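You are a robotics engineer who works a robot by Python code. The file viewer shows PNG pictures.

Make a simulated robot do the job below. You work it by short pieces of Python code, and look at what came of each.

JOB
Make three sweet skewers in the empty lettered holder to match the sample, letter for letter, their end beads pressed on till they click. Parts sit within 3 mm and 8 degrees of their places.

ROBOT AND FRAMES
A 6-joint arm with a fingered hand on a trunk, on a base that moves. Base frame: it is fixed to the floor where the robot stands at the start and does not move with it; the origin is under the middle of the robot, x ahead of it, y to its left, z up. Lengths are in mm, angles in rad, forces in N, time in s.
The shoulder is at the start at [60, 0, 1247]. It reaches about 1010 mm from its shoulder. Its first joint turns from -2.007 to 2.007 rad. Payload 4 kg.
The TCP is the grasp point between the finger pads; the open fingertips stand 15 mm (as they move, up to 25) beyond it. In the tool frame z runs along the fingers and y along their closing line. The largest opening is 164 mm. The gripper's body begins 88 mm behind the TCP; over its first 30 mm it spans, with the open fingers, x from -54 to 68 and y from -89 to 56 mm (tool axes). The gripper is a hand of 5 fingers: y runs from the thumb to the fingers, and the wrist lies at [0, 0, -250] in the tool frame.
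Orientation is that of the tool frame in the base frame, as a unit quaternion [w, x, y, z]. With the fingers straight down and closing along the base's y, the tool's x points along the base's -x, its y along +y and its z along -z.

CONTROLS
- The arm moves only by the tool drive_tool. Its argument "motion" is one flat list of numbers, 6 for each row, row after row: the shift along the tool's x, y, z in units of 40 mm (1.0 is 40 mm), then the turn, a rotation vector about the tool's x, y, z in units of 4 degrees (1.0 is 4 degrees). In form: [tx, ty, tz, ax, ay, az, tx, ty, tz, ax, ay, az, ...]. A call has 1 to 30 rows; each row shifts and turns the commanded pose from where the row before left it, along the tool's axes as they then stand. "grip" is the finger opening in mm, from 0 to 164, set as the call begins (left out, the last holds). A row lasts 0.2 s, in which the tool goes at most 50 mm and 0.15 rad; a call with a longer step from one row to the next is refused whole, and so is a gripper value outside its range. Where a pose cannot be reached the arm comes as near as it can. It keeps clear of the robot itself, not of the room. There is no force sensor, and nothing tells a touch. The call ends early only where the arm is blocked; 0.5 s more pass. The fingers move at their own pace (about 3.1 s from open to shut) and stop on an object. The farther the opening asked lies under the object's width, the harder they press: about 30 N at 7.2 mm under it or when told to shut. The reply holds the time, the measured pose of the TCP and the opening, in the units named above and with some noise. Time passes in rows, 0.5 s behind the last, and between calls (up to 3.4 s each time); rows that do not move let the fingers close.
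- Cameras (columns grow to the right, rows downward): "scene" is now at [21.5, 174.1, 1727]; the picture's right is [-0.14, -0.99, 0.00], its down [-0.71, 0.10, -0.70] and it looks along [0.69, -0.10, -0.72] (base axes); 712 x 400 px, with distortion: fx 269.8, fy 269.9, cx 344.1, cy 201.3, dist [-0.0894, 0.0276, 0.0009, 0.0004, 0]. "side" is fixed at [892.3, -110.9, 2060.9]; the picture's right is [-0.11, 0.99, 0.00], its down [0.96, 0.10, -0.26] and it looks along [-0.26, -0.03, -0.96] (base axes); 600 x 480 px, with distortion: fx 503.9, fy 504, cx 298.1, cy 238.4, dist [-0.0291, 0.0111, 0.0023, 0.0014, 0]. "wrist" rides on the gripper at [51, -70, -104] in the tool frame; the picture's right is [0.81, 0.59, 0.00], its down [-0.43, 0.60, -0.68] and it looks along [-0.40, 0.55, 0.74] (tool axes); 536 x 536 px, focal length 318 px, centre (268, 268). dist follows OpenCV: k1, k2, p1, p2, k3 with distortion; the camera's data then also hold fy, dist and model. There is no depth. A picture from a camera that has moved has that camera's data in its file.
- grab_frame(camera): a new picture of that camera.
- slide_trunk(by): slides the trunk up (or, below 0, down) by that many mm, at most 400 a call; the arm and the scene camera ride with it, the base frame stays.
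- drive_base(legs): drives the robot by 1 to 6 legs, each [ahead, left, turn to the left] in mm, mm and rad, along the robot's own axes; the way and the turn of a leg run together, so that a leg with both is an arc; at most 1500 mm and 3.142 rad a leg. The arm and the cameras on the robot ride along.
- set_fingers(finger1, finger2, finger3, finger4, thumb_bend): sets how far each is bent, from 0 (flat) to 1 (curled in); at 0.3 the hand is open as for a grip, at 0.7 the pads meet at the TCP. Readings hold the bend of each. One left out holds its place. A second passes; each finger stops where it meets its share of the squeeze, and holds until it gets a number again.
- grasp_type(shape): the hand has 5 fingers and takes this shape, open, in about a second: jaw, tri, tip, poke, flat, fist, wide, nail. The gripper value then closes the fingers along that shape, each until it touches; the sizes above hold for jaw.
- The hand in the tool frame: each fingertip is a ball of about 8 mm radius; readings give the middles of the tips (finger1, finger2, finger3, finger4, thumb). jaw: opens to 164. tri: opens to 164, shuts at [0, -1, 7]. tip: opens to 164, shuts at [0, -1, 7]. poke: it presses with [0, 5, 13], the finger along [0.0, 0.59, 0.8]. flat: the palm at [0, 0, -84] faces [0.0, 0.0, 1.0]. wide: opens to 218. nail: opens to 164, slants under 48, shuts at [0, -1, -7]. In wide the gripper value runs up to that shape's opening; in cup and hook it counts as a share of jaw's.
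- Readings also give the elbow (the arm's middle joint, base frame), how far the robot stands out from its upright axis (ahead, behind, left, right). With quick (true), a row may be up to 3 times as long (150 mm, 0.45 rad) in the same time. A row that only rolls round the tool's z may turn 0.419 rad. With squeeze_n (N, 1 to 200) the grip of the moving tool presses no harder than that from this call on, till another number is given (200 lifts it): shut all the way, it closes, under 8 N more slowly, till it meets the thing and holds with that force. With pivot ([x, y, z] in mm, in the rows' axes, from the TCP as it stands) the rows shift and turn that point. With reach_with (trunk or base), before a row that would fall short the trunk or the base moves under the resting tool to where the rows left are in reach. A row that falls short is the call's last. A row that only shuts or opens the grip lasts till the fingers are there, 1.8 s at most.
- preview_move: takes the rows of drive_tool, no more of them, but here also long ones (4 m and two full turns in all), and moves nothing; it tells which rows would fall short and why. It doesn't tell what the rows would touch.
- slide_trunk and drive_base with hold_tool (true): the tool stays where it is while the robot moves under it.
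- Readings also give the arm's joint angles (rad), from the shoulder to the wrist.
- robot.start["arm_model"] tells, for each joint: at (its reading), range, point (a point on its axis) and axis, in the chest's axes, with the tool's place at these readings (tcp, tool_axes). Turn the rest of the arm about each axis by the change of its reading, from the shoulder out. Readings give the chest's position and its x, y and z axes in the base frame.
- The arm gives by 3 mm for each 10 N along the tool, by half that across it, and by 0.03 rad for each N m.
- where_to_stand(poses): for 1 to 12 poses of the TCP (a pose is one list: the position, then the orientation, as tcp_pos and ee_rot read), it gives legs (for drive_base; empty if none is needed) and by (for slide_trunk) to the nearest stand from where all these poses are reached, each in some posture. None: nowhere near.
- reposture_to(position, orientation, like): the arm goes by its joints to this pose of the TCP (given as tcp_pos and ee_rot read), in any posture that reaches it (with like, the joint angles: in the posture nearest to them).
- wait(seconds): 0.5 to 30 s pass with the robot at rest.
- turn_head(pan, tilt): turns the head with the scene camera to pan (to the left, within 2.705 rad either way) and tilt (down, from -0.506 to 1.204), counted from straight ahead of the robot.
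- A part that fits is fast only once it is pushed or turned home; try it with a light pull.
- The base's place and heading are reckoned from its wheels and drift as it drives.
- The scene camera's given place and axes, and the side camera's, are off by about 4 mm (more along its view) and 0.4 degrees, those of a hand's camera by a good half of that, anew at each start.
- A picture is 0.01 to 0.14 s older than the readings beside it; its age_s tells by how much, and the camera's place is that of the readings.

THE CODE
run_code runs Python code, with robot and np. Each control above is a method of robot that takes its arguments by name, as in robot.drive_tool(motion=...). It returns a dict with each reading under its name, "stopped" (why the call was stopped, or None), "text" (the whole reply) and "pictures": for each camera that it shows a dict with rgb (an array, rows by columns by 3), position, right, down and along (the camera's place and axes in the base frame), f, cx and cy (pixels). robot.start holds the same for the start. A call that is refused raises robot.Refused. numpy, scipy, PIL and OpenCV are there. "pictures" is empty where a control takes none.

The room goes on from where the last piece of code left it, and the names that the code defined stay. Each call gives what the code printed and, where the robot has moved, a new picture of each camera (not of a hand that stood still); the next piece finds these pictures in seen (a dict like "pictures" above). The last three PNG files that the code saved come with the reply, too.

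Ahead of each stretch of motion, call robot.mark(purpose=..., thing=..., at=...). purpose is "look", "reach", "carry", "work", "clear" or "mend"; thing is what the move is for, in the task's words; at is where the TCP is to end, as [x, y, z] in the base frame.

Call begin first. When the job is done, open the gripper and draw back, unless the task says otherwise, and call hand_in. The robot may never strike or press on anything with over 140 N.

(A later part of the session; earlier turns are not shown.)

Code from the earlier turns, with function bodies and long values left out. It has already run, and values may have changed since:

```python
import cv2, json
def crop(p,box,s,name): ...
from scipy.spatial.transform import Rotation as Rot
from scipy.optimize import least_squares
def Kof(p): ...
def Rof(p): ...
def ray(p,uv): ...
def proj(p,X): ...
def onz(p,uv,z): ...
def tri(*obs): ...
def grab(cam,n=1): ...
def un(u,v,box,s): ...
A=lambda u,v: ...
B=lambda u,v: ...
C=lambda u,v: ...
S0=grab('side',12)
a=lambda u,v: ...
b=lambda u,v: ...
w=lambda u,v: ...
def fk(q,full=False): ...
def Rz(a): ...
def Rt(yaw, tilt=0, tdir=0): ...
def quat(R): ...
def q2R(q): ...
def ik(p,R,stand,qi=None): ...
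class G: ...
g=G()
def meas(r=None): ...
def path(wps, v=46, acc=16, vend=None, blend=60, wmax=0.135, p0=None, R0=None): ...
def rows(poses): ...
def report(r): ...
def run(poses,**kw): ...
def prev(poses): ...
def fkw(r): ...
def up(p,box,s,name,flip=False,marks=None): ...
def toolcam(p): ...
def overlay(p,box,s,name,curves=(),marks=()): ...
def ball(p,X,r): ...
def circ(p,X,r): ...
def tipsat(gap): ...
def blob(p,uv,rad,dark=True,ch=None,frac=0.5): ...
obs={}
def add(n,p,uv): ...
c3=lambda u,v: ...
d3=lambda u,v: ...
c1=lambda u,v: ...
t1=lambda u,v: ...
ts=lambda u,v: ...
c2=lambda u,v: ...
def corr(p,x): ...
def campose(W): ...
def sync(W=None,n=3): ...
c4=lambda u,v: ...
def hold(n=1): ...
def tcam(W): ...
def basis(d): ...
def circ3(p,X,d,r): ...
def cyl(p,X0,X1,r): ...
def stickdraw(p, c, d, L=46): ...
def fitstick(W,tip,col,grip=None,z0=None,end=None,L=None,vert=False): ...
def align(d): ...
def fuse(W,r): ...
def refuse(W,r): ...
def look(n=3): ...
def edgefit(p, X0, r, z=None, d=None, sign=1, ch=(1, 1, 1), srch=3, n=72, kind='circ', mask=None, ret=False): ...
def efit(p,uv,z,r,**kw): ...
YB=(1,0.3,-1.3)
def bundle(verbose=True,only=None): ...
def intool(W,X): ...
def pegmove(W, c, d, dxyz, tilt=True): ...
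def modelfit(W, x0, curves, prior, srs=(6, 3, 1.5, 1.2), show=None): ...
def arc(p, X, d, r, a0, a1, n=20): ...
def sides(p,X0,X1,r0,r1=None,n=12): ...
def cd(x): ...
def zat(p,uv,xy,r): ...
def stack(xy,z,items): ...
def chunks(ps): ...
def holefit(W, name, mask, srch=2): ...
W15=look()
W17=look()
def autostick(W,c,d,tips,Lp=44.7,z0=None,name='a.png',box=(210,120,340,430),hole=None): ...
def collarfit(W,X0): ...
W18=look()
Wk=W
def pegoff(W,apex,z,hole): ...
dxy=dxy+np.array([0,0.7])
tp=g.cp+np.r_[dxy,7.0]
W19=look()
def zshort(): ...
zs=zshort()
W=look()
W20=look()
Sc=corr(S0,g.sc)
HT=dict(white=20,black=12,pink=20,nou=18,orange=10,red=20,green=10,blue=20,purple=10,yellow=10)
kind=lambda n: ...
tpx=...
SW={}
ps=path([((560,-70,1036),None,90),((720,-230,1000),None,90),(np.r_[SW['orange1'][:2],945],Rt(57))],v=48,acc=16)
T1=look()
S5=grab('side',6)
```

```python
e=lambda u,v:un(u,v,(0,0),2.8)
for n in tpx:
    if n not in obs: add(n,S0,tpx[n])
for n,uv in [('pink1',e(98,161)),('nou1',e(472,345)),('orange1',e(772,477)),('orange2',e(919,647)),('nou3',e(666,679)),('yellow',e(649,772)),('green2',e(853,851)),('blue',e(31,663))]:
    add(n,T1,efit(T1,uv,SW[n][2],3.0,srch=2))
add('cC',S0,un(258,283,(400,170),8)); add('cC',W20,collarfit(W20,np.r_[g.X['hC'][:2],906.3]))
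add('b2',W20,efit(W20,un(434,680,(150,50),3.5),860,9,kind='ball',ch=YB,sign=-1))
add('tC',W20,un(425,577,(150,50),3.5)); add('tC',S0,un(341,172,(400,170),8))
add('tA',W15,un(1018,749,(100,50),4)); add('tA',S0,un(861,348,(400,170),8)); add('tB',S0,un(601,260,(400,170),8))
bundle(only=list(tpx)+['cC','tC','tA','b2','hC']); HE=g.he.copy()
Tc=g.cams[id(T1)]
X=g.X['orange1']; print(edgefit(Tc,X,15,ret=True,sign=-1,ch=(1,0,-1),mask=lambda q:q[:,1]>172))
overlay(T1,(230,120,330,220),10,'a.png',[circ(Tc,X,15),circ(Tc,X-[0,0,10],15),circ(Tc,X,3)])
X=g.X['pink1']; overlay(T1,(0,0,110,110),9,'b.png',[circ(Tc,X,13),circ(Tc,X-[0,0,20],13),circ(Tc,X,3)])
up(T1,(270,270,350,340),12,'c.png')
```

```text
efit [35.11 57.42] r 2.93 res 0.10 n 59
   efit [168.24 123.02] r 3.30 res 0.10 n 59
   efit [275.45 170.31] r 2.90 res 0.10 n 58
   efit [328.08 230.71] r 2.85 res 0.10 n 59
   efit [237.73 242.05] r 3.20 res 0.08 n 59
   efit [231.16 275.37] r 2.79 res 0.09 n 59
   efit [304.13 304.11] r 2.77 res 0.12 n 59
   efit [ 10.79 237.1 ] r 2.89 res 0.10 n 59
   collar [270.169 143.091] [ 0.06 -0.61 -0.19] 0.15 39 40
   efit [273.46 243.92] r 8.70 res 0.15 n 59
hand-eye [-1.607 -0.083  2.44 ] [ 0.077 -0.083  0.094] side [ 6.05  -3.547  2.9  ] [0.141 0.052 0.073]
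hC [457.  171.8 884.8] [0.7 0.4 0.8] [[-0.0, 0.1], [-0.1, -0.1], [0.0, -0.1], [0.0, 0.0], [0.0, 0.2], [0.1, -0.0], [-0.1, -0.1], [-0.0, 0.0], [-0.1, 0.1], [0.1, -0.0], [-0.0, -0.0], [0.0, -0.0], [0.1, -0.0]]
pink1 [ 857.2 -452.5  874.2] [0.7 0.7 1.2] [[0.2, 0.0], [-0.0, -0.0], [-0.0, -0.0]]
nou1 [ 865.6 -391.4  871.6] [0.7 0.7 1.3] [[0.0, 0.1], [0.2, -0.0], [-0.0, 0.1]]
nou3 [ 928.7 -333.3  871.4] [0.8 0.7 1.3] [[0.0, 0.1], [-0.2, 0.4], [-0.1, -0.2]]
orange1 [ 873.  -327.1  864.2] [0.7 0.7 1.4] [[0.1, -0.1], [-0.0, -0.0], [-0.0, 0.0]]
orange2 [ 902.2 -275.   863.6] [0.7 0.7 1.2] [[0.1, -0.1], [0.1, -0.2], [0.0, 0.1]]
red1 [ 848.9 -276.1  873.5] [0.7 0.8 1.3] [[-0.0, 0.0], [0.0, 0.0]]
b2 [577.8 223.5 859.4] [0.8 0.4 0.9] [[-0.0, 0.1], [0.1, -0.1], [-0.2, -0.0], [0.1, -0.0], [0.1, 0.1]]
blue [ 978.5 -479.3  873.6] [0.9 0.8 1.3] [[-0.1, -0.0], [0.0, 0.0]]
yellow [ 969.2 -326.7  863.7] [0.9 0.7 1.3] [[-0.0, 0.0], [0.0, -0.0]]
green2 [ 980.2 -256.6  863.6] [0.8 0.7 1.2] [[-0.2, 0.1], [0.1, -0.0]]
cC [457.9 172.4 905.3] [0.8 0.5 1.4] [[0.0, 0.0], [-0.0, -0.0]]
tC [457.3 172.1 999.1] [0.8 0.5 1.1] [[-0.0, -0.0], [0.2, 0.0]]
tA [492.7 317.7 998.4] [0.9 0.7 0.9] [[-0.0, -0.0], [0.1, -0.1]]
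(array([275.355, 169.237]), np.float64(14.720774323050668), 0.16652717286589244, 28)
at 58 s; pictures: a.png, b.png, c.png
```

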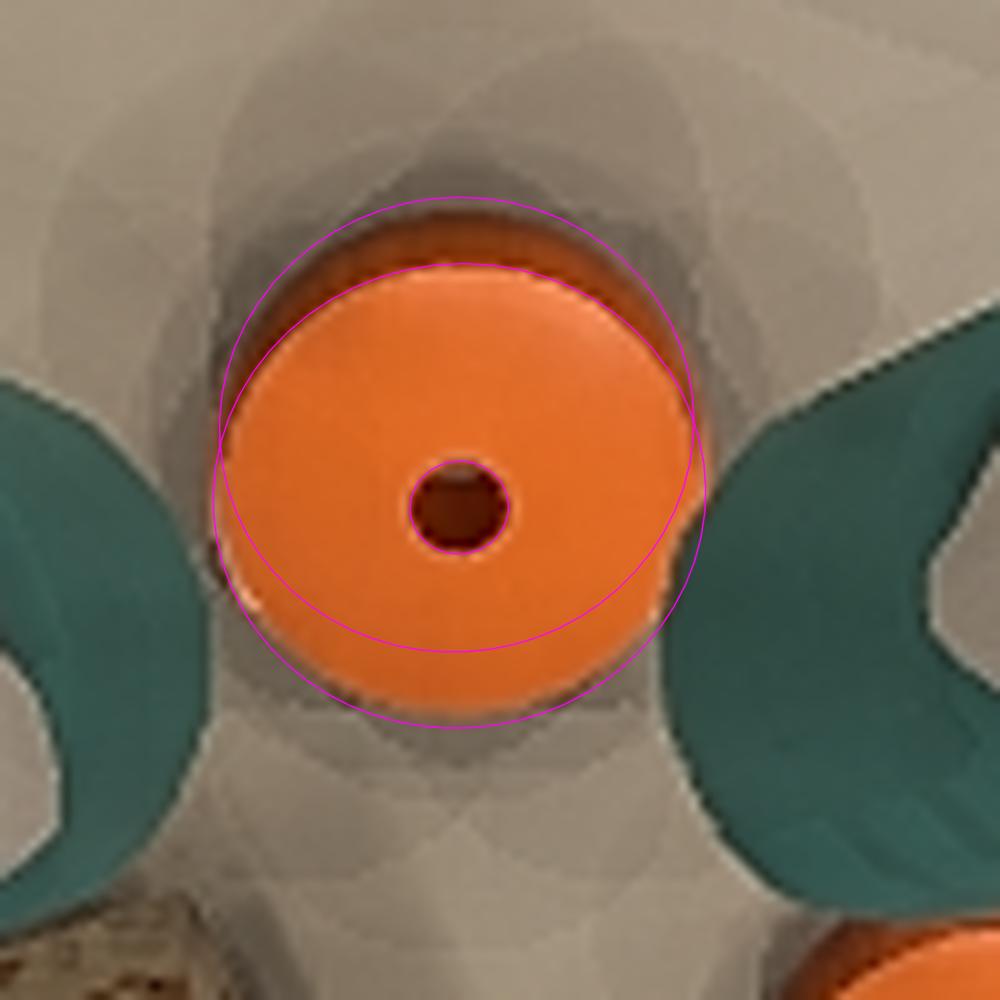

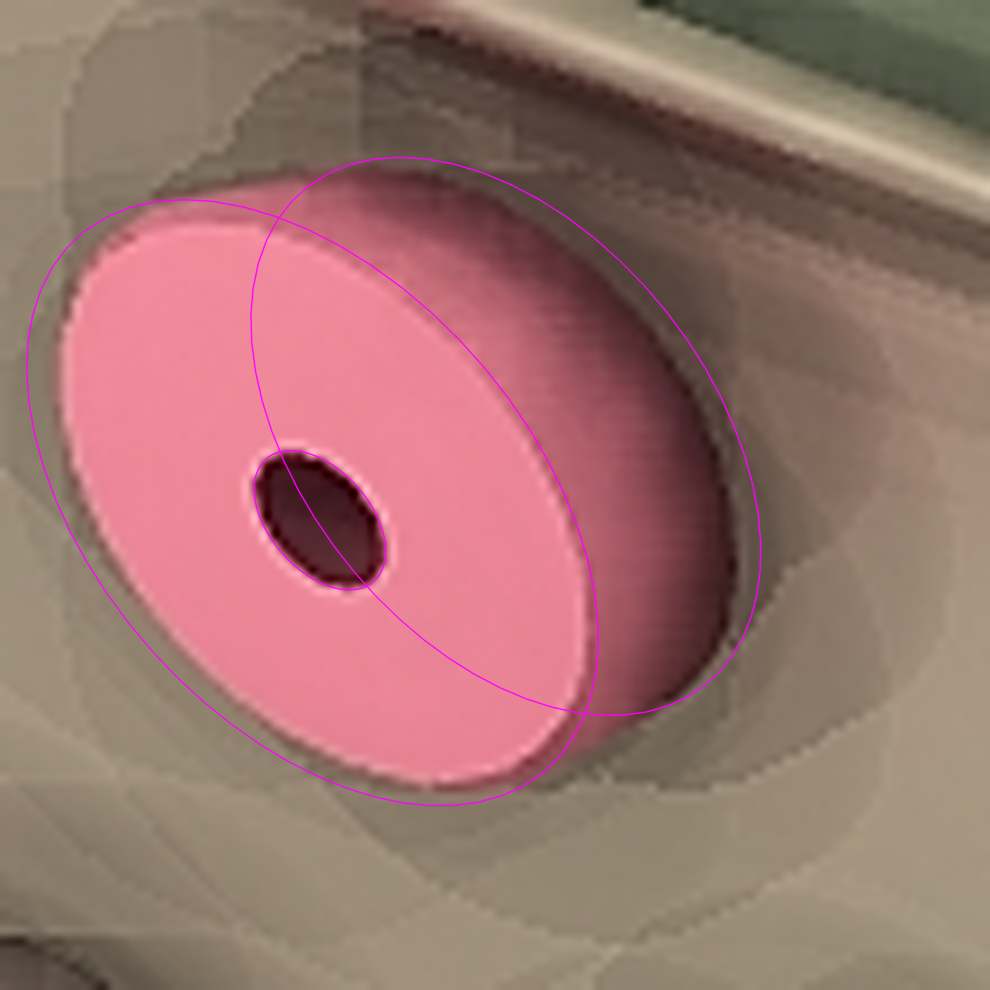

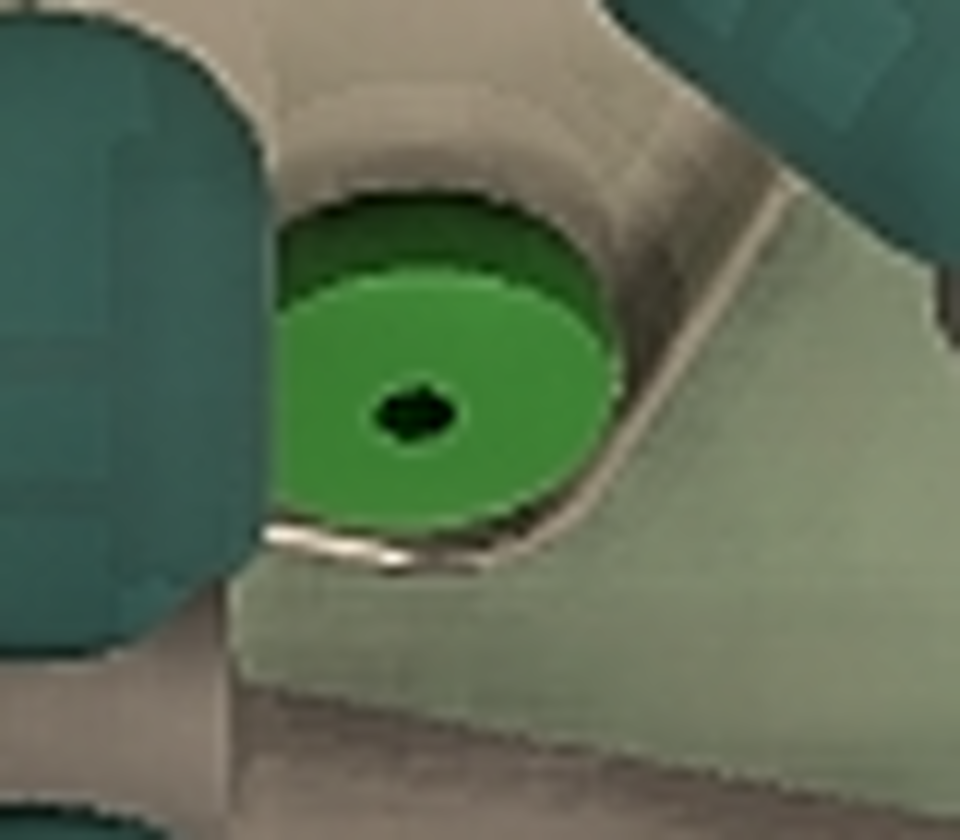

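```python
from scipy.sparse import lil_matrix
def bundle(verbose=True,only=None):
    names=[n for n in obs if len(obs[n])>1]
    X0=np.array([g.X[n] if n in g.X else tri(*obs[n])[0] for n in names])
    views=[]
    for n in names:
        for p,_ in obs[n]:
            if 'dist' not in p and not any(p is v for v in views): views.append(p)
    k=12+6*len(views); byv={}
    for i,n in enumerate(names):
        for p,uv in obs[n]: byv.setdefault(id(p),[]).append((i,uv))
    byv={a:(np.array([t[0] for t in b]),np.array([t[1] for t in b])) for a,b in byv.items()}
    VR=np.array([Rof(v) for v in views]);VP=np.array([v['position'] for v in views])
    vi=np.concatenate([[j]*len(byv[id(v)][0]) for j,v in enumerate(views)]).astype(int); xi=np.concatenate([byv[id(v)][0] for v in views]); UV=np.vstack([byv[id(v)][1] for v in views])
    def f(x):
        X=x[k:].reshape(-1,3); xv=x[:6]+x[12:k].reshape(-1,6)
        Xc=np.einsum('nij,nj->ni',VR[vi],X[xi]-VP[vi])-xv[vi,:3]; Xc=Rot.from_rotvec(xv[vi,3:]).apply(Xc)
        ii,uv=byv[id(S0)]
        return np.concatenate([[(-x[0]+169*x[4]-1.35)/0.15,(-x[1]-140*x[3])/0.5],x[:3]/[2,2,3],x[3:6]/0.004,x[6:9]/12,x[9:12]/0.012,(x[12:k].reshape(-1,6)/[.6,.6,.6,.001,.001,.001]).ravel(),
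            ((Xc[:,:2]/Xc[:,2:]*317.5+268-UV)/0.2).ravel(),((proj(corr(S0,x[6:12]),X[ii])-uv)/0.15).ravel()])
    s=least_squares(f,np.r_[g.he,g.sc,np.zeros(k-12),X0.ravel()],x_scale='jac',loss='soft_l1',f_scale=2)
    x=s.x;X=x[k:].reshape(-1,3);g.he=x[:6];g.sc=x[6:12];g.X.update(zip(names,X))
    g.cams={id(S0):corr(S0,x[6:12])}
    for i,v in enumerate(views): g.cams[id(v)]=corr(v,x[:6]+x[12+6*i:18+6*i])
    sd=np.sqrt(np.diag(np.linalg.inv(s.jac.T@s.jac)))
    if verbose:
        print('hand-eye',x[:3],'+-',sd[:3],np.degrees(x[3:6]))
        for i,n in enumerate(names):
            if only is None or n in only: print(n,X[i].round(1),sd[k+3*i:k+3*i+3].round(1),'max res %.1f'%max(np.abs(proj(g.cams[id(p)],X[i])-uv).max() for p,uv in obs[n]))
bundle(); HE=g.he.copy()
Tc=g.cams[id(T1)]; Sc=g.cams[id(S0)]
def lineplane(p,a,b):
    o,v1=ray(p,a);_,v2=ray(p,b);n=np.cross(v1,v2);return o,n/np.linalg.norm(n)
def lineint(pl,p,uv):
    o,v=ray(p,uv);return o+v*((pl[0]-o)@pl[1])/(v@pl[1])
near=lineplane(Tc,e(300,38),e(1100,341))
print('near rim',lineint(near,Sc,ts(500,82)),lineint(near,Sc,ts(1200,121)))
far=lineplane(Tc,e(10,713),e(690,848))
print('far rim',lineint(far,Sc,ts(400,800)),lineint(far,Sc,ts(1100,840)))
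print('wall foot',onz(Tc,e(10,757),851),onz(Tc,e(600,879),851),onz(Tc,e(1060,969),851))
overlay(S0,(85,325,250,430),9,'a.png',[],[ts(500,82),ts(1200,121),ts(400,800),ts(1100,840)])
```

```text
hand-eye [-1.667 -0.101  3.732] +- [0.256 0.495 1.096] [ 0.048 -0.1    0.045]
hA [493. 318. 884.] [0.8 0.5 1. ] max res 0.1
hB [475.2 245.  884.3] [0.8 0.4 0.9] max res 0.3
hC [457.7 172.2 884. ] [0.8 0.4 0.9] max res 0.2
c1 [512.2  66.2 902.9] [0.7 0.5 1. ] max res 0.1
c2 [515.4  11.2 902.8] [0.7 0.5 1. ] max res 0.3
c3 [518.9 -43.8 902.7] [0.7 0.6 0.9] max res 0.1
t1 [512.4  65.6 996.4] [0.7 0.5 0.9] max res 0.0
t2 [515.9  10.7 995.9] [0.7 0.5 0.9] max res 0.2
t3 [519.1 -43.6 996.2] [0.7 0.6 0.9] max res 0.1
pink1 [ 857.5 -452.1  873.4] [0.7 0.7 1.3] max res 0.2
nou1 [ 865.7 -391.   870.9] [0.7 0.7 1.3] max res 0.2
nou3 [ 928.9 -333.   870.6] [0.7 0.7 1.2] max res 0.4
orange1 [ 873.3 -326.8  863.4] [0.7 0.7 1.3] max res 0.1
orange2 [ 902.5 -274.7  862.7] [0.7 0.7 1.2] max res 0.2
red1 [ 849.1 -275.7  872.7] [0.7 0.7 1.2] max res 0.0
sA [ 863.   262.7 1108.1] [0.9 0.7 1.3] max res 0.0
sB [ 867.3  187.6 1108.5] [0.9 0.7 1.3] max res 0.1
sC [ 871.5  112.7 1108.7] [0.9 0.6 1.3] max res 0.1
b1 [568.7 300.2 858.2] [0.8 0.4 0.9] max res 0.3
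b2 [578.4 223.9 858.6] [0.8 0.4 0.9] max res 0.2
b3 [576.9 178.1 857.8] [0.8 0.4 0.9] max res 0.1
cA [493.3 318.2 905.2] [0.8 0.5 0.9] max res 0.2
cB [475.9 245.6 904.8] [0.8 0.5 1. ] max res 0.2
blue [ 978.7 -478.9  872.6] [0.8 0.8 1.3] max res 0.1
yellow [ 969.5 -326.3  862.7] [0.8 0.7 1.2] max res 0.0
green2 [ 980.4 -256.2  862.6] [0.7 0.7 1.2] max res 0.1
cC [458.6 172.8 904.5] [0.8 0.5 1.2] max res 0.0
tC [458.  172.4 998.3] [0.8 0.5 1.1] max res 0.1
tA [493.6 318.  997.5] [0.9 0.5 0.9] max res 0.1
near rim [ 835.486 -486.691  855.608] [ 825.428 -301.22   861.255]
far rim [1014.106 -477.905  857.887] [1003.792 -300.889  856.181]
wall foot [1043.244 -504.611  851.   ] [1036.167 -324.819  851.   ] [1026.011 -144.804  851.   ]
at 58 s; pictures: a.png
```

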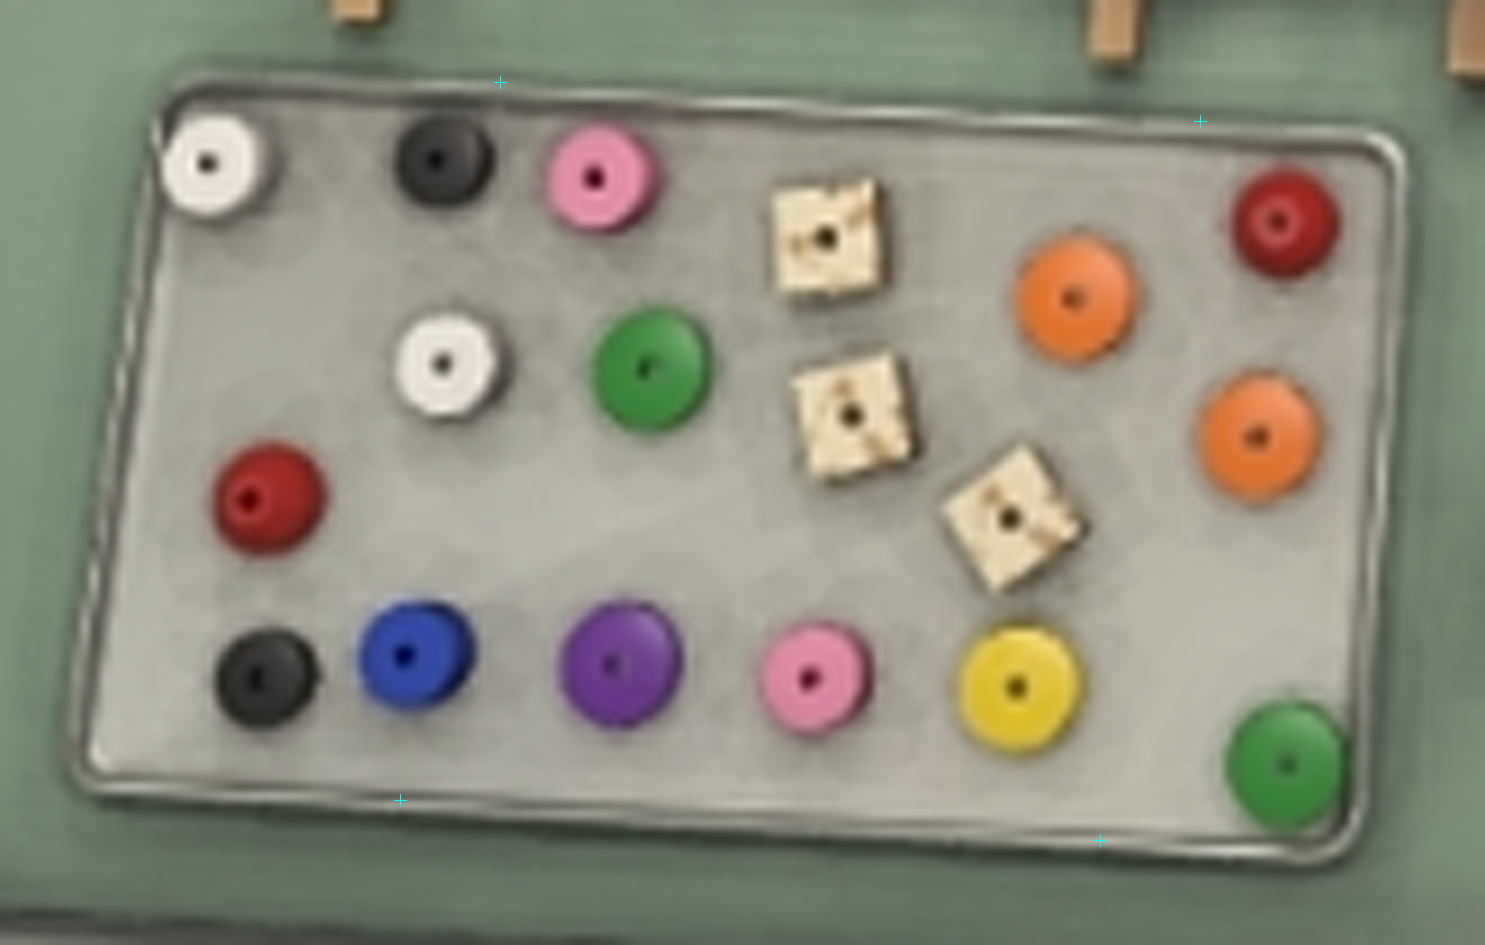

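```python
def truepose(W):
    c_=g.cams[id(W)]; t=tcam(W); R=Rof(c_).T@Rof(t); return c_['position']-R@t['position'],R
pt_,Rt_=truepose(T1); off=pt_-g.cp; print(off)
tgt=np.r_[g.X['orange1'][:2],868.8]-off
r=run(path([(tgt+[0,0,25],None,15),(tgt,None)],v=35,acc=14,vend=8))
T2=look()
r=run(hold(1),grip=0,squeeze_n=10)
T3=look()
up(T2,(170,150,380,330),5,'a.png'); up(T3,(170,150,380,330),5,'b.png')
```

```text
[-2.516 -2.158 -0.626]
t 59.8 stop None tcp [ 874.5 -325.1  868.5] err [-1.327 -0.494 -0.926] rot err deg [ 0.077 -0.142 -0.102] gap 42.9 q [0.55, 0.913, 0.0, 1.625, 0.005, 0.6, -1.051] chest z 1246.1
  tips [[27.7, -9.3, 5.7], [16.6, 24.0, 5.9], [-16.8, 22.7, 5.3], [-27.4, -9.2, 5.7], [-0.2, -29.2, 5.7]]
  cam-derived tcp [ 873.96 -325.22  869.69] minus cmd [-1.87 -0.62  0.26] rot [ 0.19 -0.13 -0.06]
t 60.5 stop None tcp [ 874.7 -325.1  868.5] err [-1.127 -0.494 -0.926] rot err deg [ 0.077 -0.142 -0.102] gap 29.4 q [0.55, 0.915, 0.0, 1.623, 0.007, 0.6, -1.051] chest z 1246.1
  tips [[22.0, -6.6, 5.9], [11.9, 19.5, 6.7], [-14.0, 18.2, 7.0], [-22.2, -6.9, 6.2], [0.0, -22.3, 6.3]]
  cam-derived tcp [ 874.17 -325.18  869.71] minus cmd [-1.66 -0.58  0.28] rot [ 0.21 -0.13 -0.06]
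at 60 s; pictures: scene, wrist, side, a.png, b.png
```

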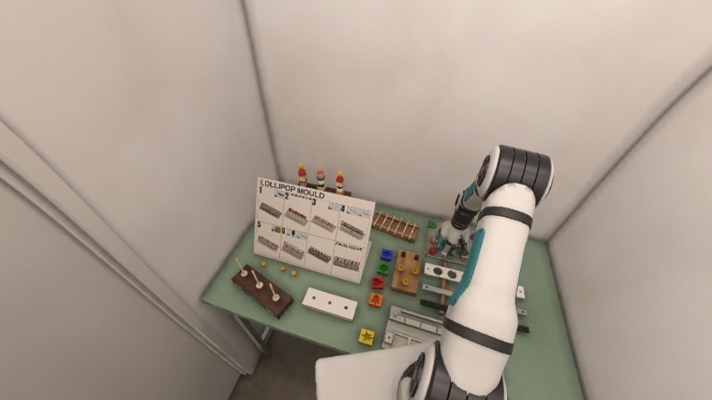

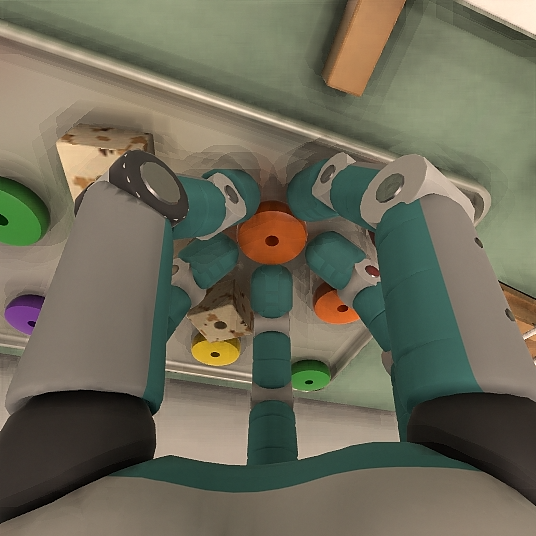

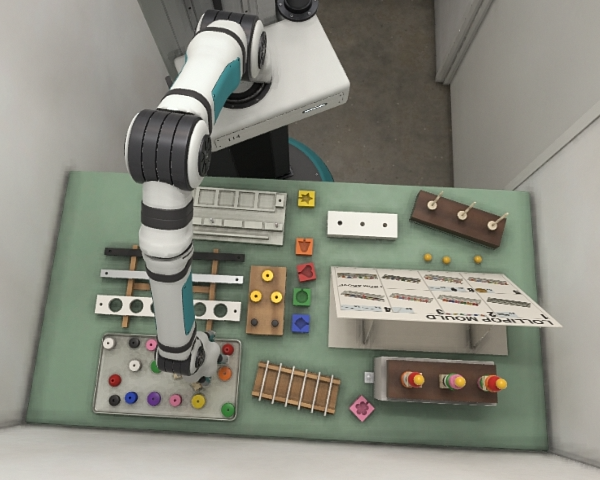

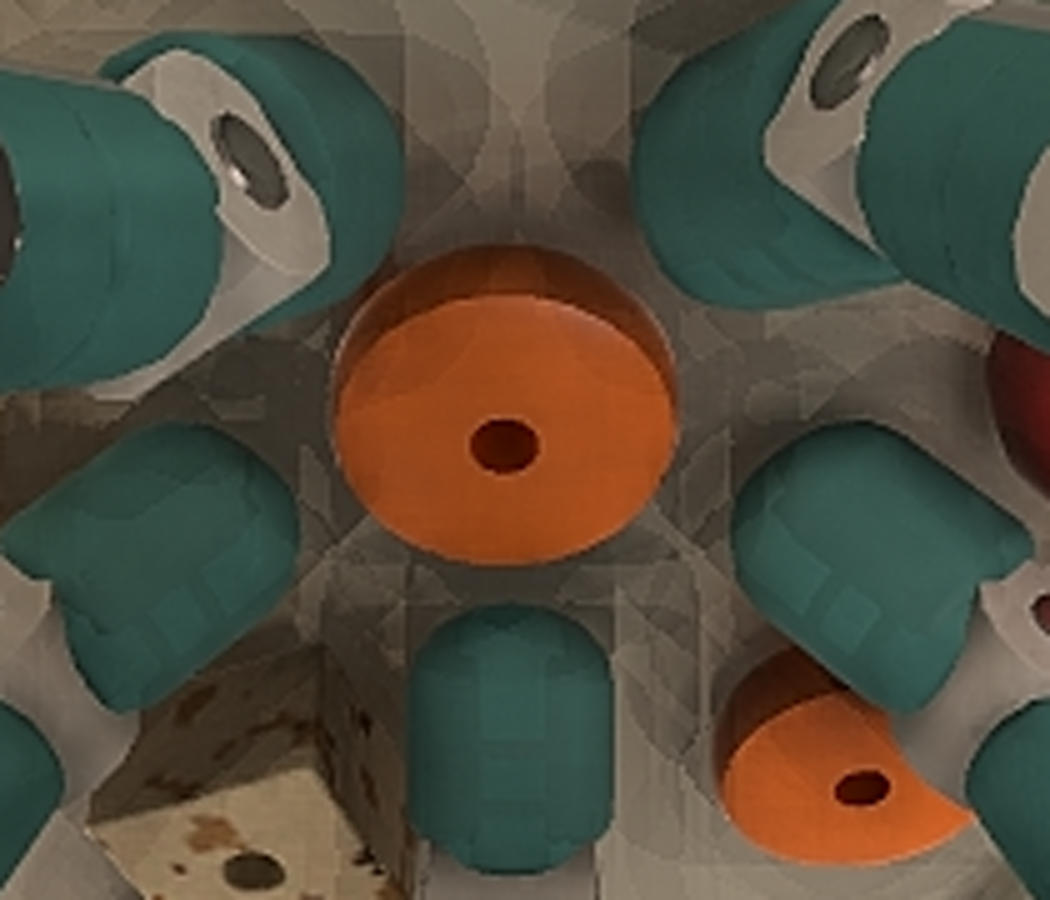

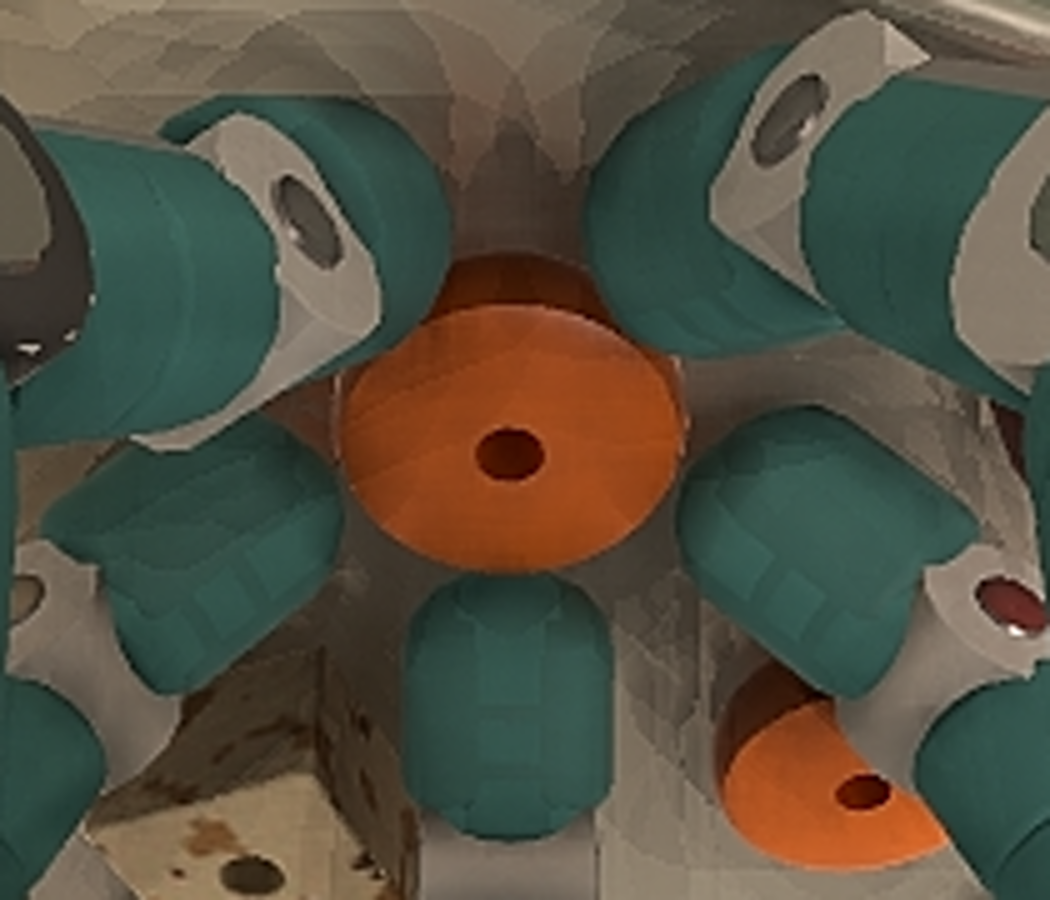

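```python
robot.mark(purpose='carry',thing='orange sweet for C',at=[458,172,935])
r=run(hold(1)+path([(g.cp+[0,0,45],None)],v=30,acc=9,vend=25))
T4=look()
up(T4,(170,150,380,330),5,'a.png')
```

```text
t 61.9 stop None tcp [ 874.4 -325.7  913.9] err [-1.427 -1.094 -0.526] rot err deg [ 0.155 -0.285 -0.102] gap 26.3 q [0.55, 0.815, 0.0, 1.663, 0.005, 0.658, -1.049] chest z 1246.0
  tips [[19.3, -6.2, 5.5], [11.8, 16.6, 6.4], [-12.8, 16.1, 5.7], [-18.8, -5.5, 5.9], [-0.3, -20.0, 6.5]]
  cam-derived tcp [ 874.35 -325.71  914.84] minus cmd [-1.48 -1.1   0.41] rot [ 0.19 -0.24 -0.05]
at 62 s; pictures: scene, wrist, side, a.png
```

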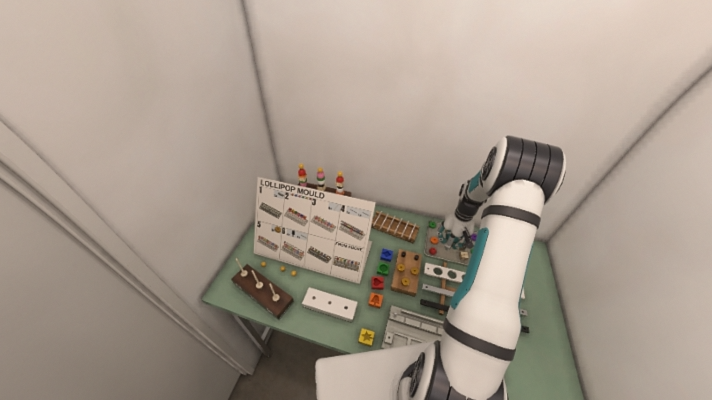

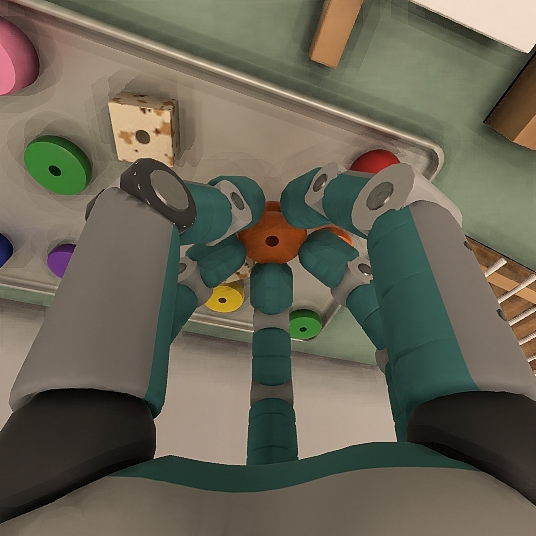

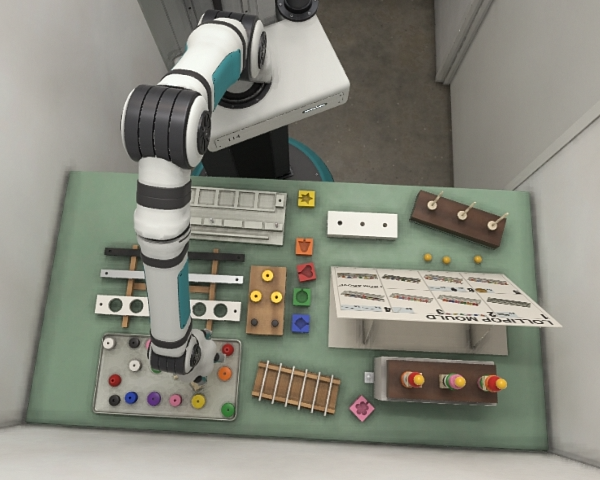

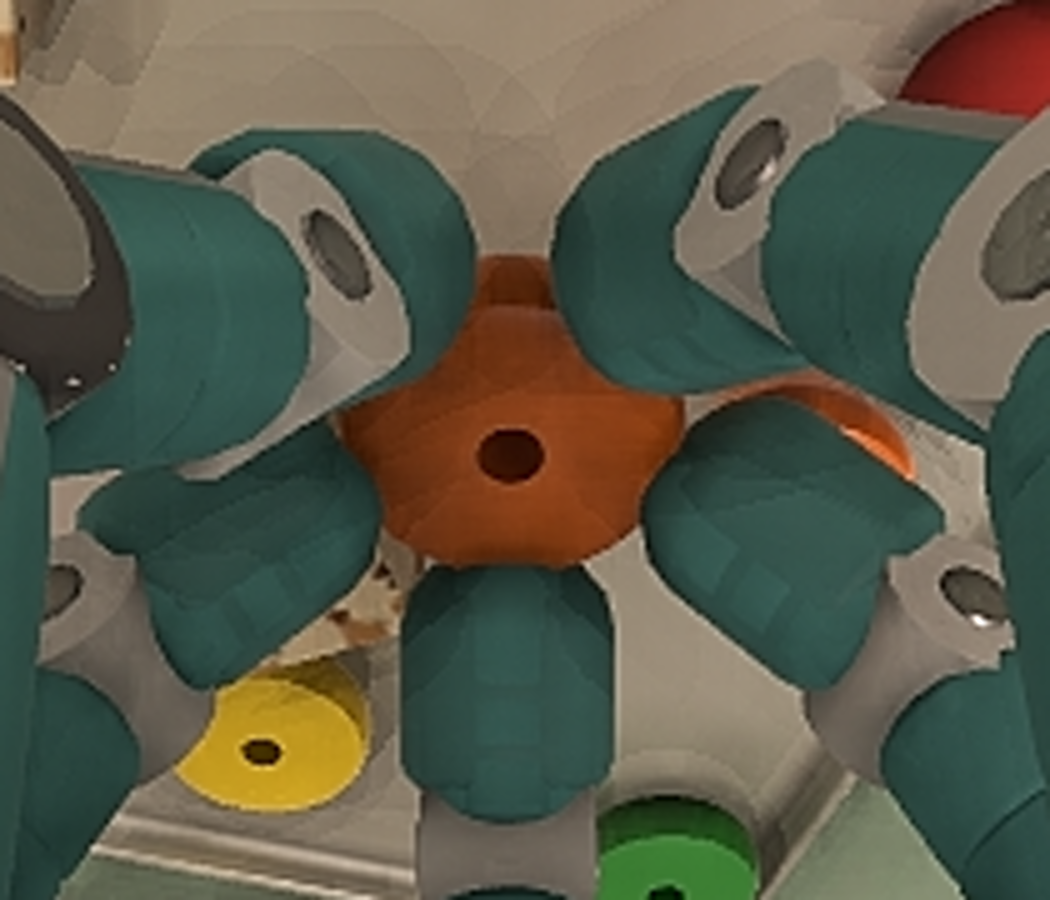

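```python
gone=set()
def addholes(W,skip=(),rr=3.0):
    p=corr(W,HE); got=[]
    for n in SW:
        if n in gone or n in skip: continue
        X=g.X.get(n,SW[n]-[0,0,1.2]); uv=proj(p,X)
        if not(12<uv[0]<524 and 12<uv[1]<430): continue
        try: o,r_,res,k=edgefit(p,X,rr,ret=True,srch=3)
        except Exception as ex: continue
        i,j=int(round(o[1])),int(round(o[0])); cen=W['rgb'][i,j].astype(float); ring=circ(p,onz(p,o,X[2]),5).round().astype(int); rg=W['rgb'][ring[:,1].clip(0,535),ring[:,0].clip(0,535)].astype(float)
        teal=((rg[:,1]>rg[:,0]*1.3)&(rg[:,2]>rg[:,0]*1.25)&(rg[:,2]>0.7*rg[:,1])&(rg[:,2]<1.1*rg[:,1])).mean()
        if k>=55 and res<0.2 and 2.5<r_<3.6 and cen.mean()<0.72*rg.mean() and teal<0.05 and np.linalg.norm(o-uv)<4.5: add(n,W,o); got.append(n)
    print('   holes',got)
addholes(T1,skip=[n for n in obs if any(p is T1 for p,_ in obs[n])]); addholes(T2); gone.add('orange1'); addholes(T4)
bundle(only=list(SW)+['tC','cC','hC']); HE=g.he.copy()
hz=intool(T2,g.X['orange1']); print('hole in tool before closing',hz)
TIP={'A':g.X['tA'],'C':g.X['tC']}; ZT=(g.X['tA'][2]+g.X['tC'][2])/2; TIP['B']=onz(g.cams[id(S0)],obs['tB'][0][1],ZT); print(TIP,ZT)
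def to_holder(L,yaw,dz=48):
    p=g.cp; T=TIP[L]+[1.0,0,0]; T[2]=ZT+dz
    return path([(np.r_[p[:2]+[-12,5],max(p[2]+5,935)],None,45),((700,-210,1010),None,110),((545,-40,T[2]),None,110),(T,Rt(yaw))],v=48,acc=14,vend=14)
ps=to_holder('C',57); print(len(ps))
r=run(ps)
H1_=look(); up(H1_,(210,110,340,290),7,'a.png')
```

```text
holes []
   holes ['orange1', 'orange2', 'nou3', 'yellow', 'green2']
   holes ['nou1', 'yellow', 'green2']
hand-eye [-1.72  -0.192  3.211] +- [0.254 0.488 1.005] [ 0.059 -0.12   0.063]
hC [457.3 172.  884.2] [0.7 0.4 0.9] max res 0.2
pink1 [ 857.7 -452.4  873.1] [0.6 0.5 1.1] max res 0.1
nou1 [ 866.  -391.2  870.6] [0.7 0.5 1.1] max res 0.2
nou3 [ 929.1 -333.1  870.6] [0.7 0.5 1. ] max res 0.5
orange1 [ 873.6 -326.9  863. ] [0.7 0.5 1.1] max res 0.2
orange2 [ 902.8 -274.8  862.6] [0.7 0.5 1. ] max res 0.3
red1 [ 849.3 -275.8  872.6] [0.7 0.6 1.1] max res 0.0
blue [ 979.1 -479.1  872.4] [0.8 0.6 1.1] max res 0.1
yellow [ 969.8 -326.4  862.6] [0.7 0.5 1. ] max res 0.1
green2 [ 980.7 -256.4  862.6] [0.7 0.5 1. ] max res 0.2
cC [458.3 172.6 904.6] [0.8 0.5 1.2] max res 0.0
tC [457.7 172.2 998.5] [0.8 0.5 1. ] max res 0.1
hole in tool before closing [-0.23  -1.601  6.642]
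{'A': array([493.139, 317.829, 997.788]), 'C': array([457.708, 172.18 , 998.52 ]), 'B': array([475.611, 245.087, 998.154])} 998.154299985433
18
t 66.5 stop None tcp [ 459.2  172.3 1043.5] err [ 0.492  0.12  -2.654] rot err deg [ 0.077 -0.142 -0.102] gap 26.4 q [-0.761, 0.41, 0.0, 1.951, -0.003, 0.777, 0.269] chest z 1246.1
  tips [[19.3, -6.2, 5.5], [11.8, 16.6, 6.4], [-12.8, 16.1, 5.7], [-18.8, -5.5, 5.9], [0.8, -18.6, 5.8]]
  cam-derived tcp [ 456.91  170.99 1044.5 ] minus cmd [-1.8  -1.19 -1.65] rot [ 0.13 -0.16 -0.05]
at 67 s; pictures: scene, wrist, side, a.png
```

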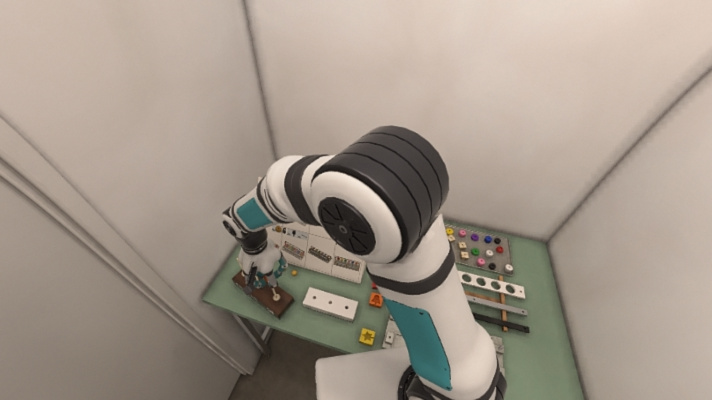

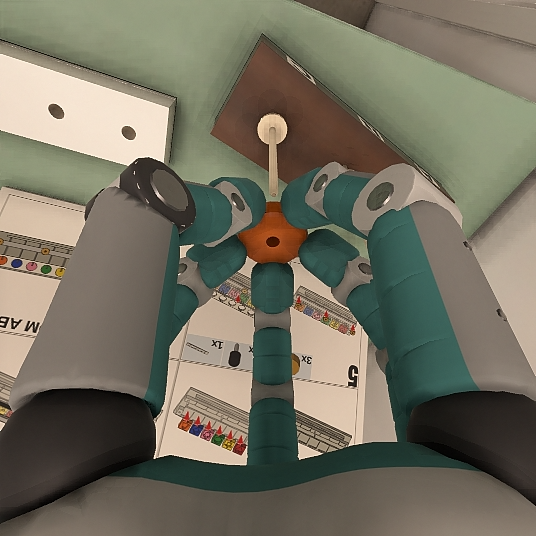

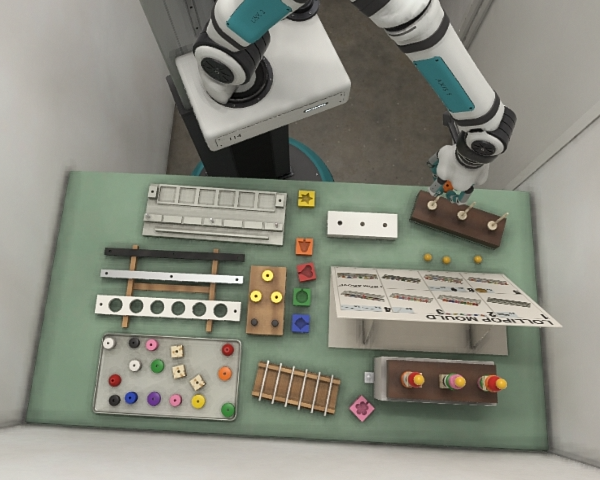

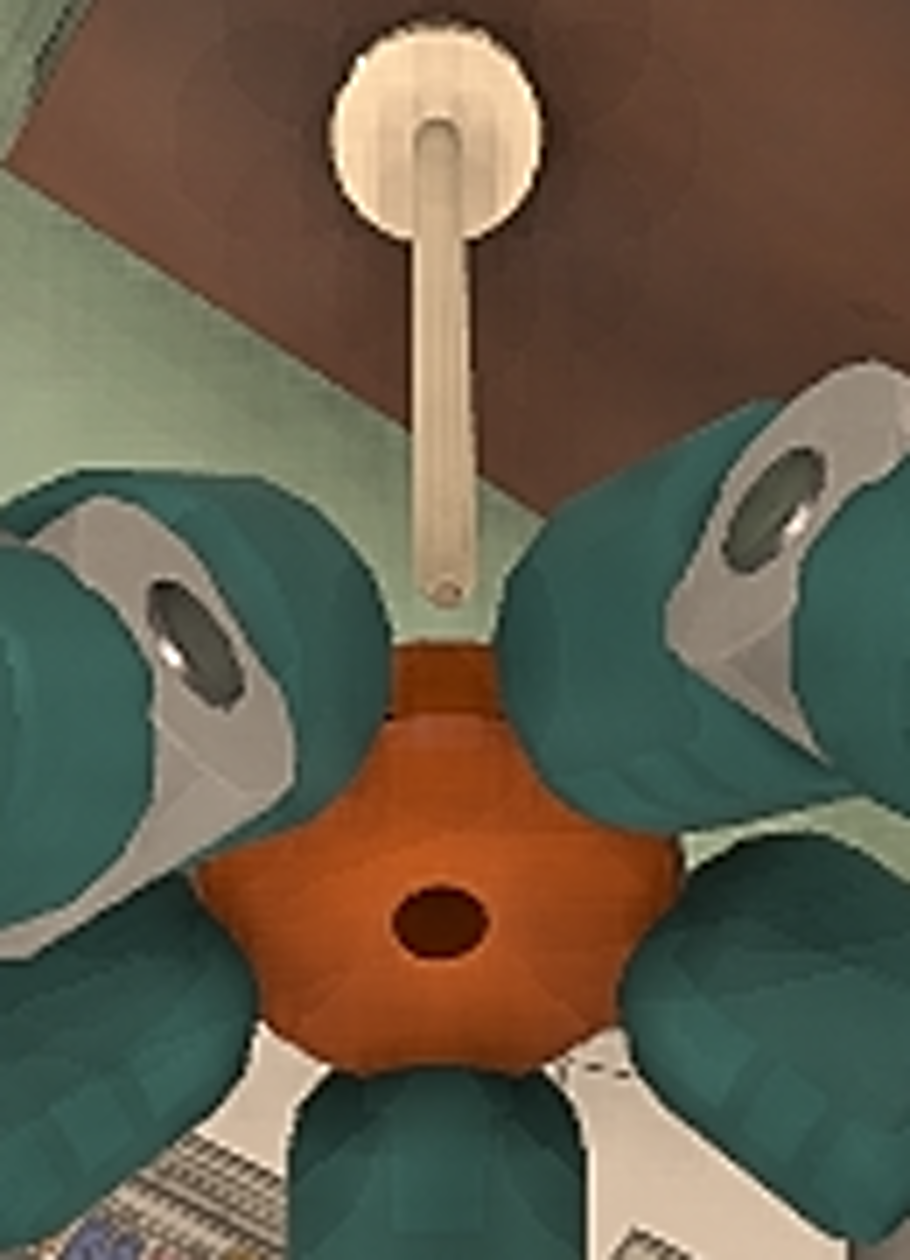

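```python
def isteal(c): return (c[...,1]>c[...,0]*1.3)&(c[...,2]>c[...,0]*1.25)&(c[...,2]>0.7*c[...,1])
def cornerfit(W,X,dirs,p=None,sr=3.5):
    p=p or corr(W,HE); im=cv2.GaussianBlur(W['rgb'].astype(np.float32),(0,0),0.6); lines=[]
    for dv in dirs:
        q=proj(p,X+np.outer(np.linspace(3,28,26),dv))
        if q.min()<6 or q.max()>529: return None
        tn=(q[-1]-q[0])/np.linalg.norm(q[-1]-q[0]); nr=np.array([tn[1],-tn[0]])
        inn=proj(p,X+14*dv+3*(dirs[0]+dirs[1]-dv))-proj(p,X+14*dv); nr*=-np.sign(inn@nr)
        t=np.arange(-sr,sr+.01,.1)
        smp=lambda o:cv2.remap(im,(q[:,0,None]+nr[0]*(t+o)).astype(np.float32),(q[:,1,None]+nr[1]*(t+o)).astype(np.float32),cv2.INTER_CUBIC)
        a_,b_=smp(-.8),smp(.8); ci=smp(-2.2); co=smp(2.2); gr=np.linalg.norm(b_-a_,axis=2); k=gr.argmax(1); ar=np.arange(len(k))
        ci=ci[ar,k]; co=co[ar,k]
        ok=(ci[:,0]>1.3*ci[:,1])&(ci[:,0]<2.2*ci[:,1])&(ci[:,0]<150)&(co[:,1]>co[:,0]*0.98)&~isteal(co)&(k>0)&(k<len(t)-1)
        if ok.sum()<16: return None
        s_=(q-q[0])@tn; o_=np.median(t[k][ok]); ok&=np.abs(t[k]-o_)<0.7; o_=t[k][ok].mean()
        lines.append((nr,nr@q[0]+o_))
    return np.linalg.solve([l[0] for l in lines],[l[1] for l in lines])
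uH=g.X['hA']-g.X['hC']; uH[2]=0; uH/=np.linalg.norm(uH); vH=np.array([uH[1],-uH[0],0]); print('holder axis deg',np.degrees(np.arctan2(uH[1],uH[0])))
hB=g.X['hB']
for uv in [(211,132),(262,34)]:
    X=onz(corr(H1_,HE),uv,884.2); print((X-hB)@uH,(X-hB)@vH)
X=onz(g.cams[id(W17)],(494,253),884.2); print((X-hB)@uH,(X-hB)@vH)
X=onz(g.cams[id(W15)],un(1059,251,(100,50),4),884.2); print((X-hB)@uH,(X-hB)@vH)
print(onz(corr(H1_,HE),(128.5,133),876),onz(corr(H1_,HE),(56.5,111),876))
```

```text
holder axis deg 76.4011379471784
-109.4072808395402 35.25142223656235
-111.2929745262488 -41.02581182963229
109.63300839376592 -38.35763659894324
109.64111564584027 -37.174442983209055
[512.024  66.232 876.   ] [514.739  11.55  876.   ]
at 67 s; pictures: none, as the robot has not moved
```

```python
def tipfit(W,X0,show=True):
    p=corr(W,HE); X0=np.array(X0,float); dn=np.array([0,0,-1.])
    def curves(x):
        X=X0+[x[0],x[1],0]
        return sides(p,X+5*dn,X+30*dn,2.5+x[2],n=14)+[arc(p,X,dn,1.25+x[2],110,250,14),arc(p,X+4*dn,dn,2.5+x[2],75,105,3),arc(p,X+4*dn,dn,2.5+x[2],-105,-75,3)]
    x,res,n,N=modelfit(W,[0,0,0],curves,lambda x:[x[2]/0.15],srs=(3,2,1.2)); X=X0+[x[0],x[1],0]
    print('   tip px',proj(p,X).round(2),'shift from guess',x.round(2),'res %.2f %d/%d'%(res,n,N)); return X,curves(x)
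def holeintool(W,z,uv=None,rr=3.0):
    t=tcam(W); X0=np.array([0,0,z]) if uv is None else onz(t,uv,z)
    if uv is None:
        u0=proj(t,X0); gI=cv2.GaussianBlur(W['rgb'].astype(np.float32).mean(2),(0,0),2.5); i,j=int(u0[1]),int(u0[0]); sub=gI[i-9:i+10,j-9:j+10]; a_,b_=np.unravel_index(sub.argmin(),sub.shape); X0=onz(t,(j-9+b_,i-9+a_),z)
    o,r_,res,k=edgefit(t,X0,rr,ret=True,srch=3); X=onz(t,o,z)
    print('   hole px',o.round(2),'r %.2f res %.2f n %d'%(r_,res,k),'tool',X.round(2)); return X,circ(t,X,r_)
def aim(W,L,z,tipuv=None,holeuv=None,name='a.png',rr=3.0):
    zc=(2*W['tp'][2]+g.cp[2]-0.8)/3-W['tp'][2]
    X0=TIP[L].copy() if tipuv is None else onz(corr(W,HE),tipuv,ZT-zc); X0[2]=ZT-zc
    T,cv1=tipfit(W,X0); h,cv2_=holeintool(W,z,holeuv,rr)
    dd=T-(W['tp']+W['tR']@h); print('   hole -> tip',dd.round(2),' tip at',T.round(1),' tips centroid',np.mean(g.r['fingertips'],0).round(1))
    overlay(W,(220,150,330,290),8,name,cv1+[cv2_]); return dd,h
dd,h=aim(H1_,'C',6.6,tipuv=(273.0,194.3))
```

```text
tip px [273.32 194.59] shift from guess [ 0.1   0.22 -0.02] res 0.09 48/48
   hole px [272.4  241.46] r 2.89 res 0.09 n 59 tool [-0.32  0.01  6.6 ]
   hole -> tip [ -0.31   0.9  -39.7 ]  tip at [458.  172.4 997.7]  tips centroid [0.1 0.5 5.9]
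at 67 s; pictures: a.png
```

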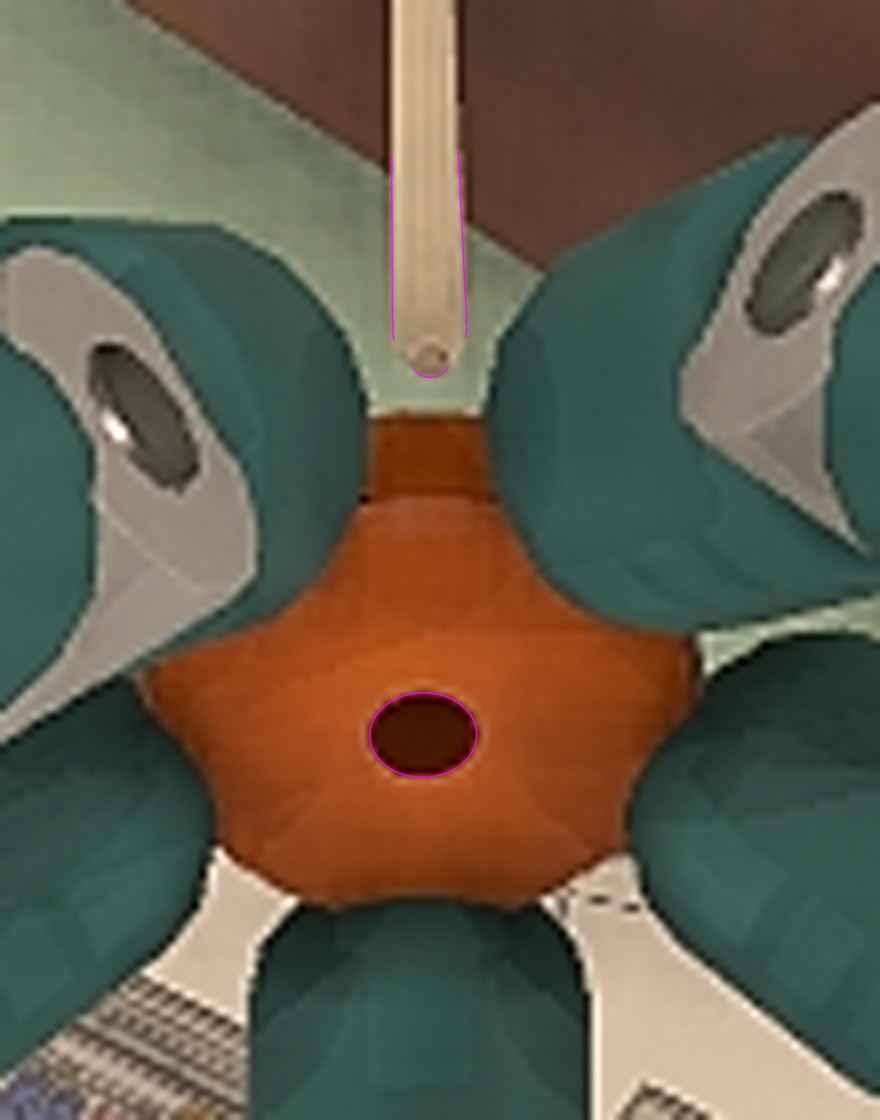

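```python
def enter(dd,ht,depth=6):
    tp=g.cp+np.r_[dd[:2],0]; zz=dd[2]+ht-depth
    r=run(path([(tp+[0,0,-10],None,8),(tp+[0,0,zz],None)],v=20,acc=10,vend=3.5))
    W=look(); print('   short by %.1f'%(g.p[2]-g.cp[2])); return W
H2_=enter(dd,10)
h2,cv=holeintool(H2_,6.6); up(H2_,(220,150,330,290),8,'a.png')
```

```text
t 68.0 stop None tcp [ 458.3  172.6 1009.7] err [-0.1   -0.476 -0.756] rot err deg [ 0.077 -0.142 -0.102] gap 26.6 q [-0.763, 0.478, 0.0, 1.953, -0.003, 0.705, 0.271] chest z 1246.1
  tips [[19.3, -6.2, 5.5], [11.8, 16.6, 6.4], [-12.8, 16.1, 5.7], [-18.8, -5.5, 5.9], [0.8, -18.6, 5.8]]
  cam-derived tcp [ 457.24  173.06 1009.52] minus cmd [-1.16 -0.02 -0.94] rot [ 0.13 -0.17 -0.07]
   short by -0.8
   hole px [272.22 241.65] r 2.87 res 0.09 n 59 tool [-0.44  0.05  6.6 ]
at 68 s; pictures: scene, wrist, side, a.png
```

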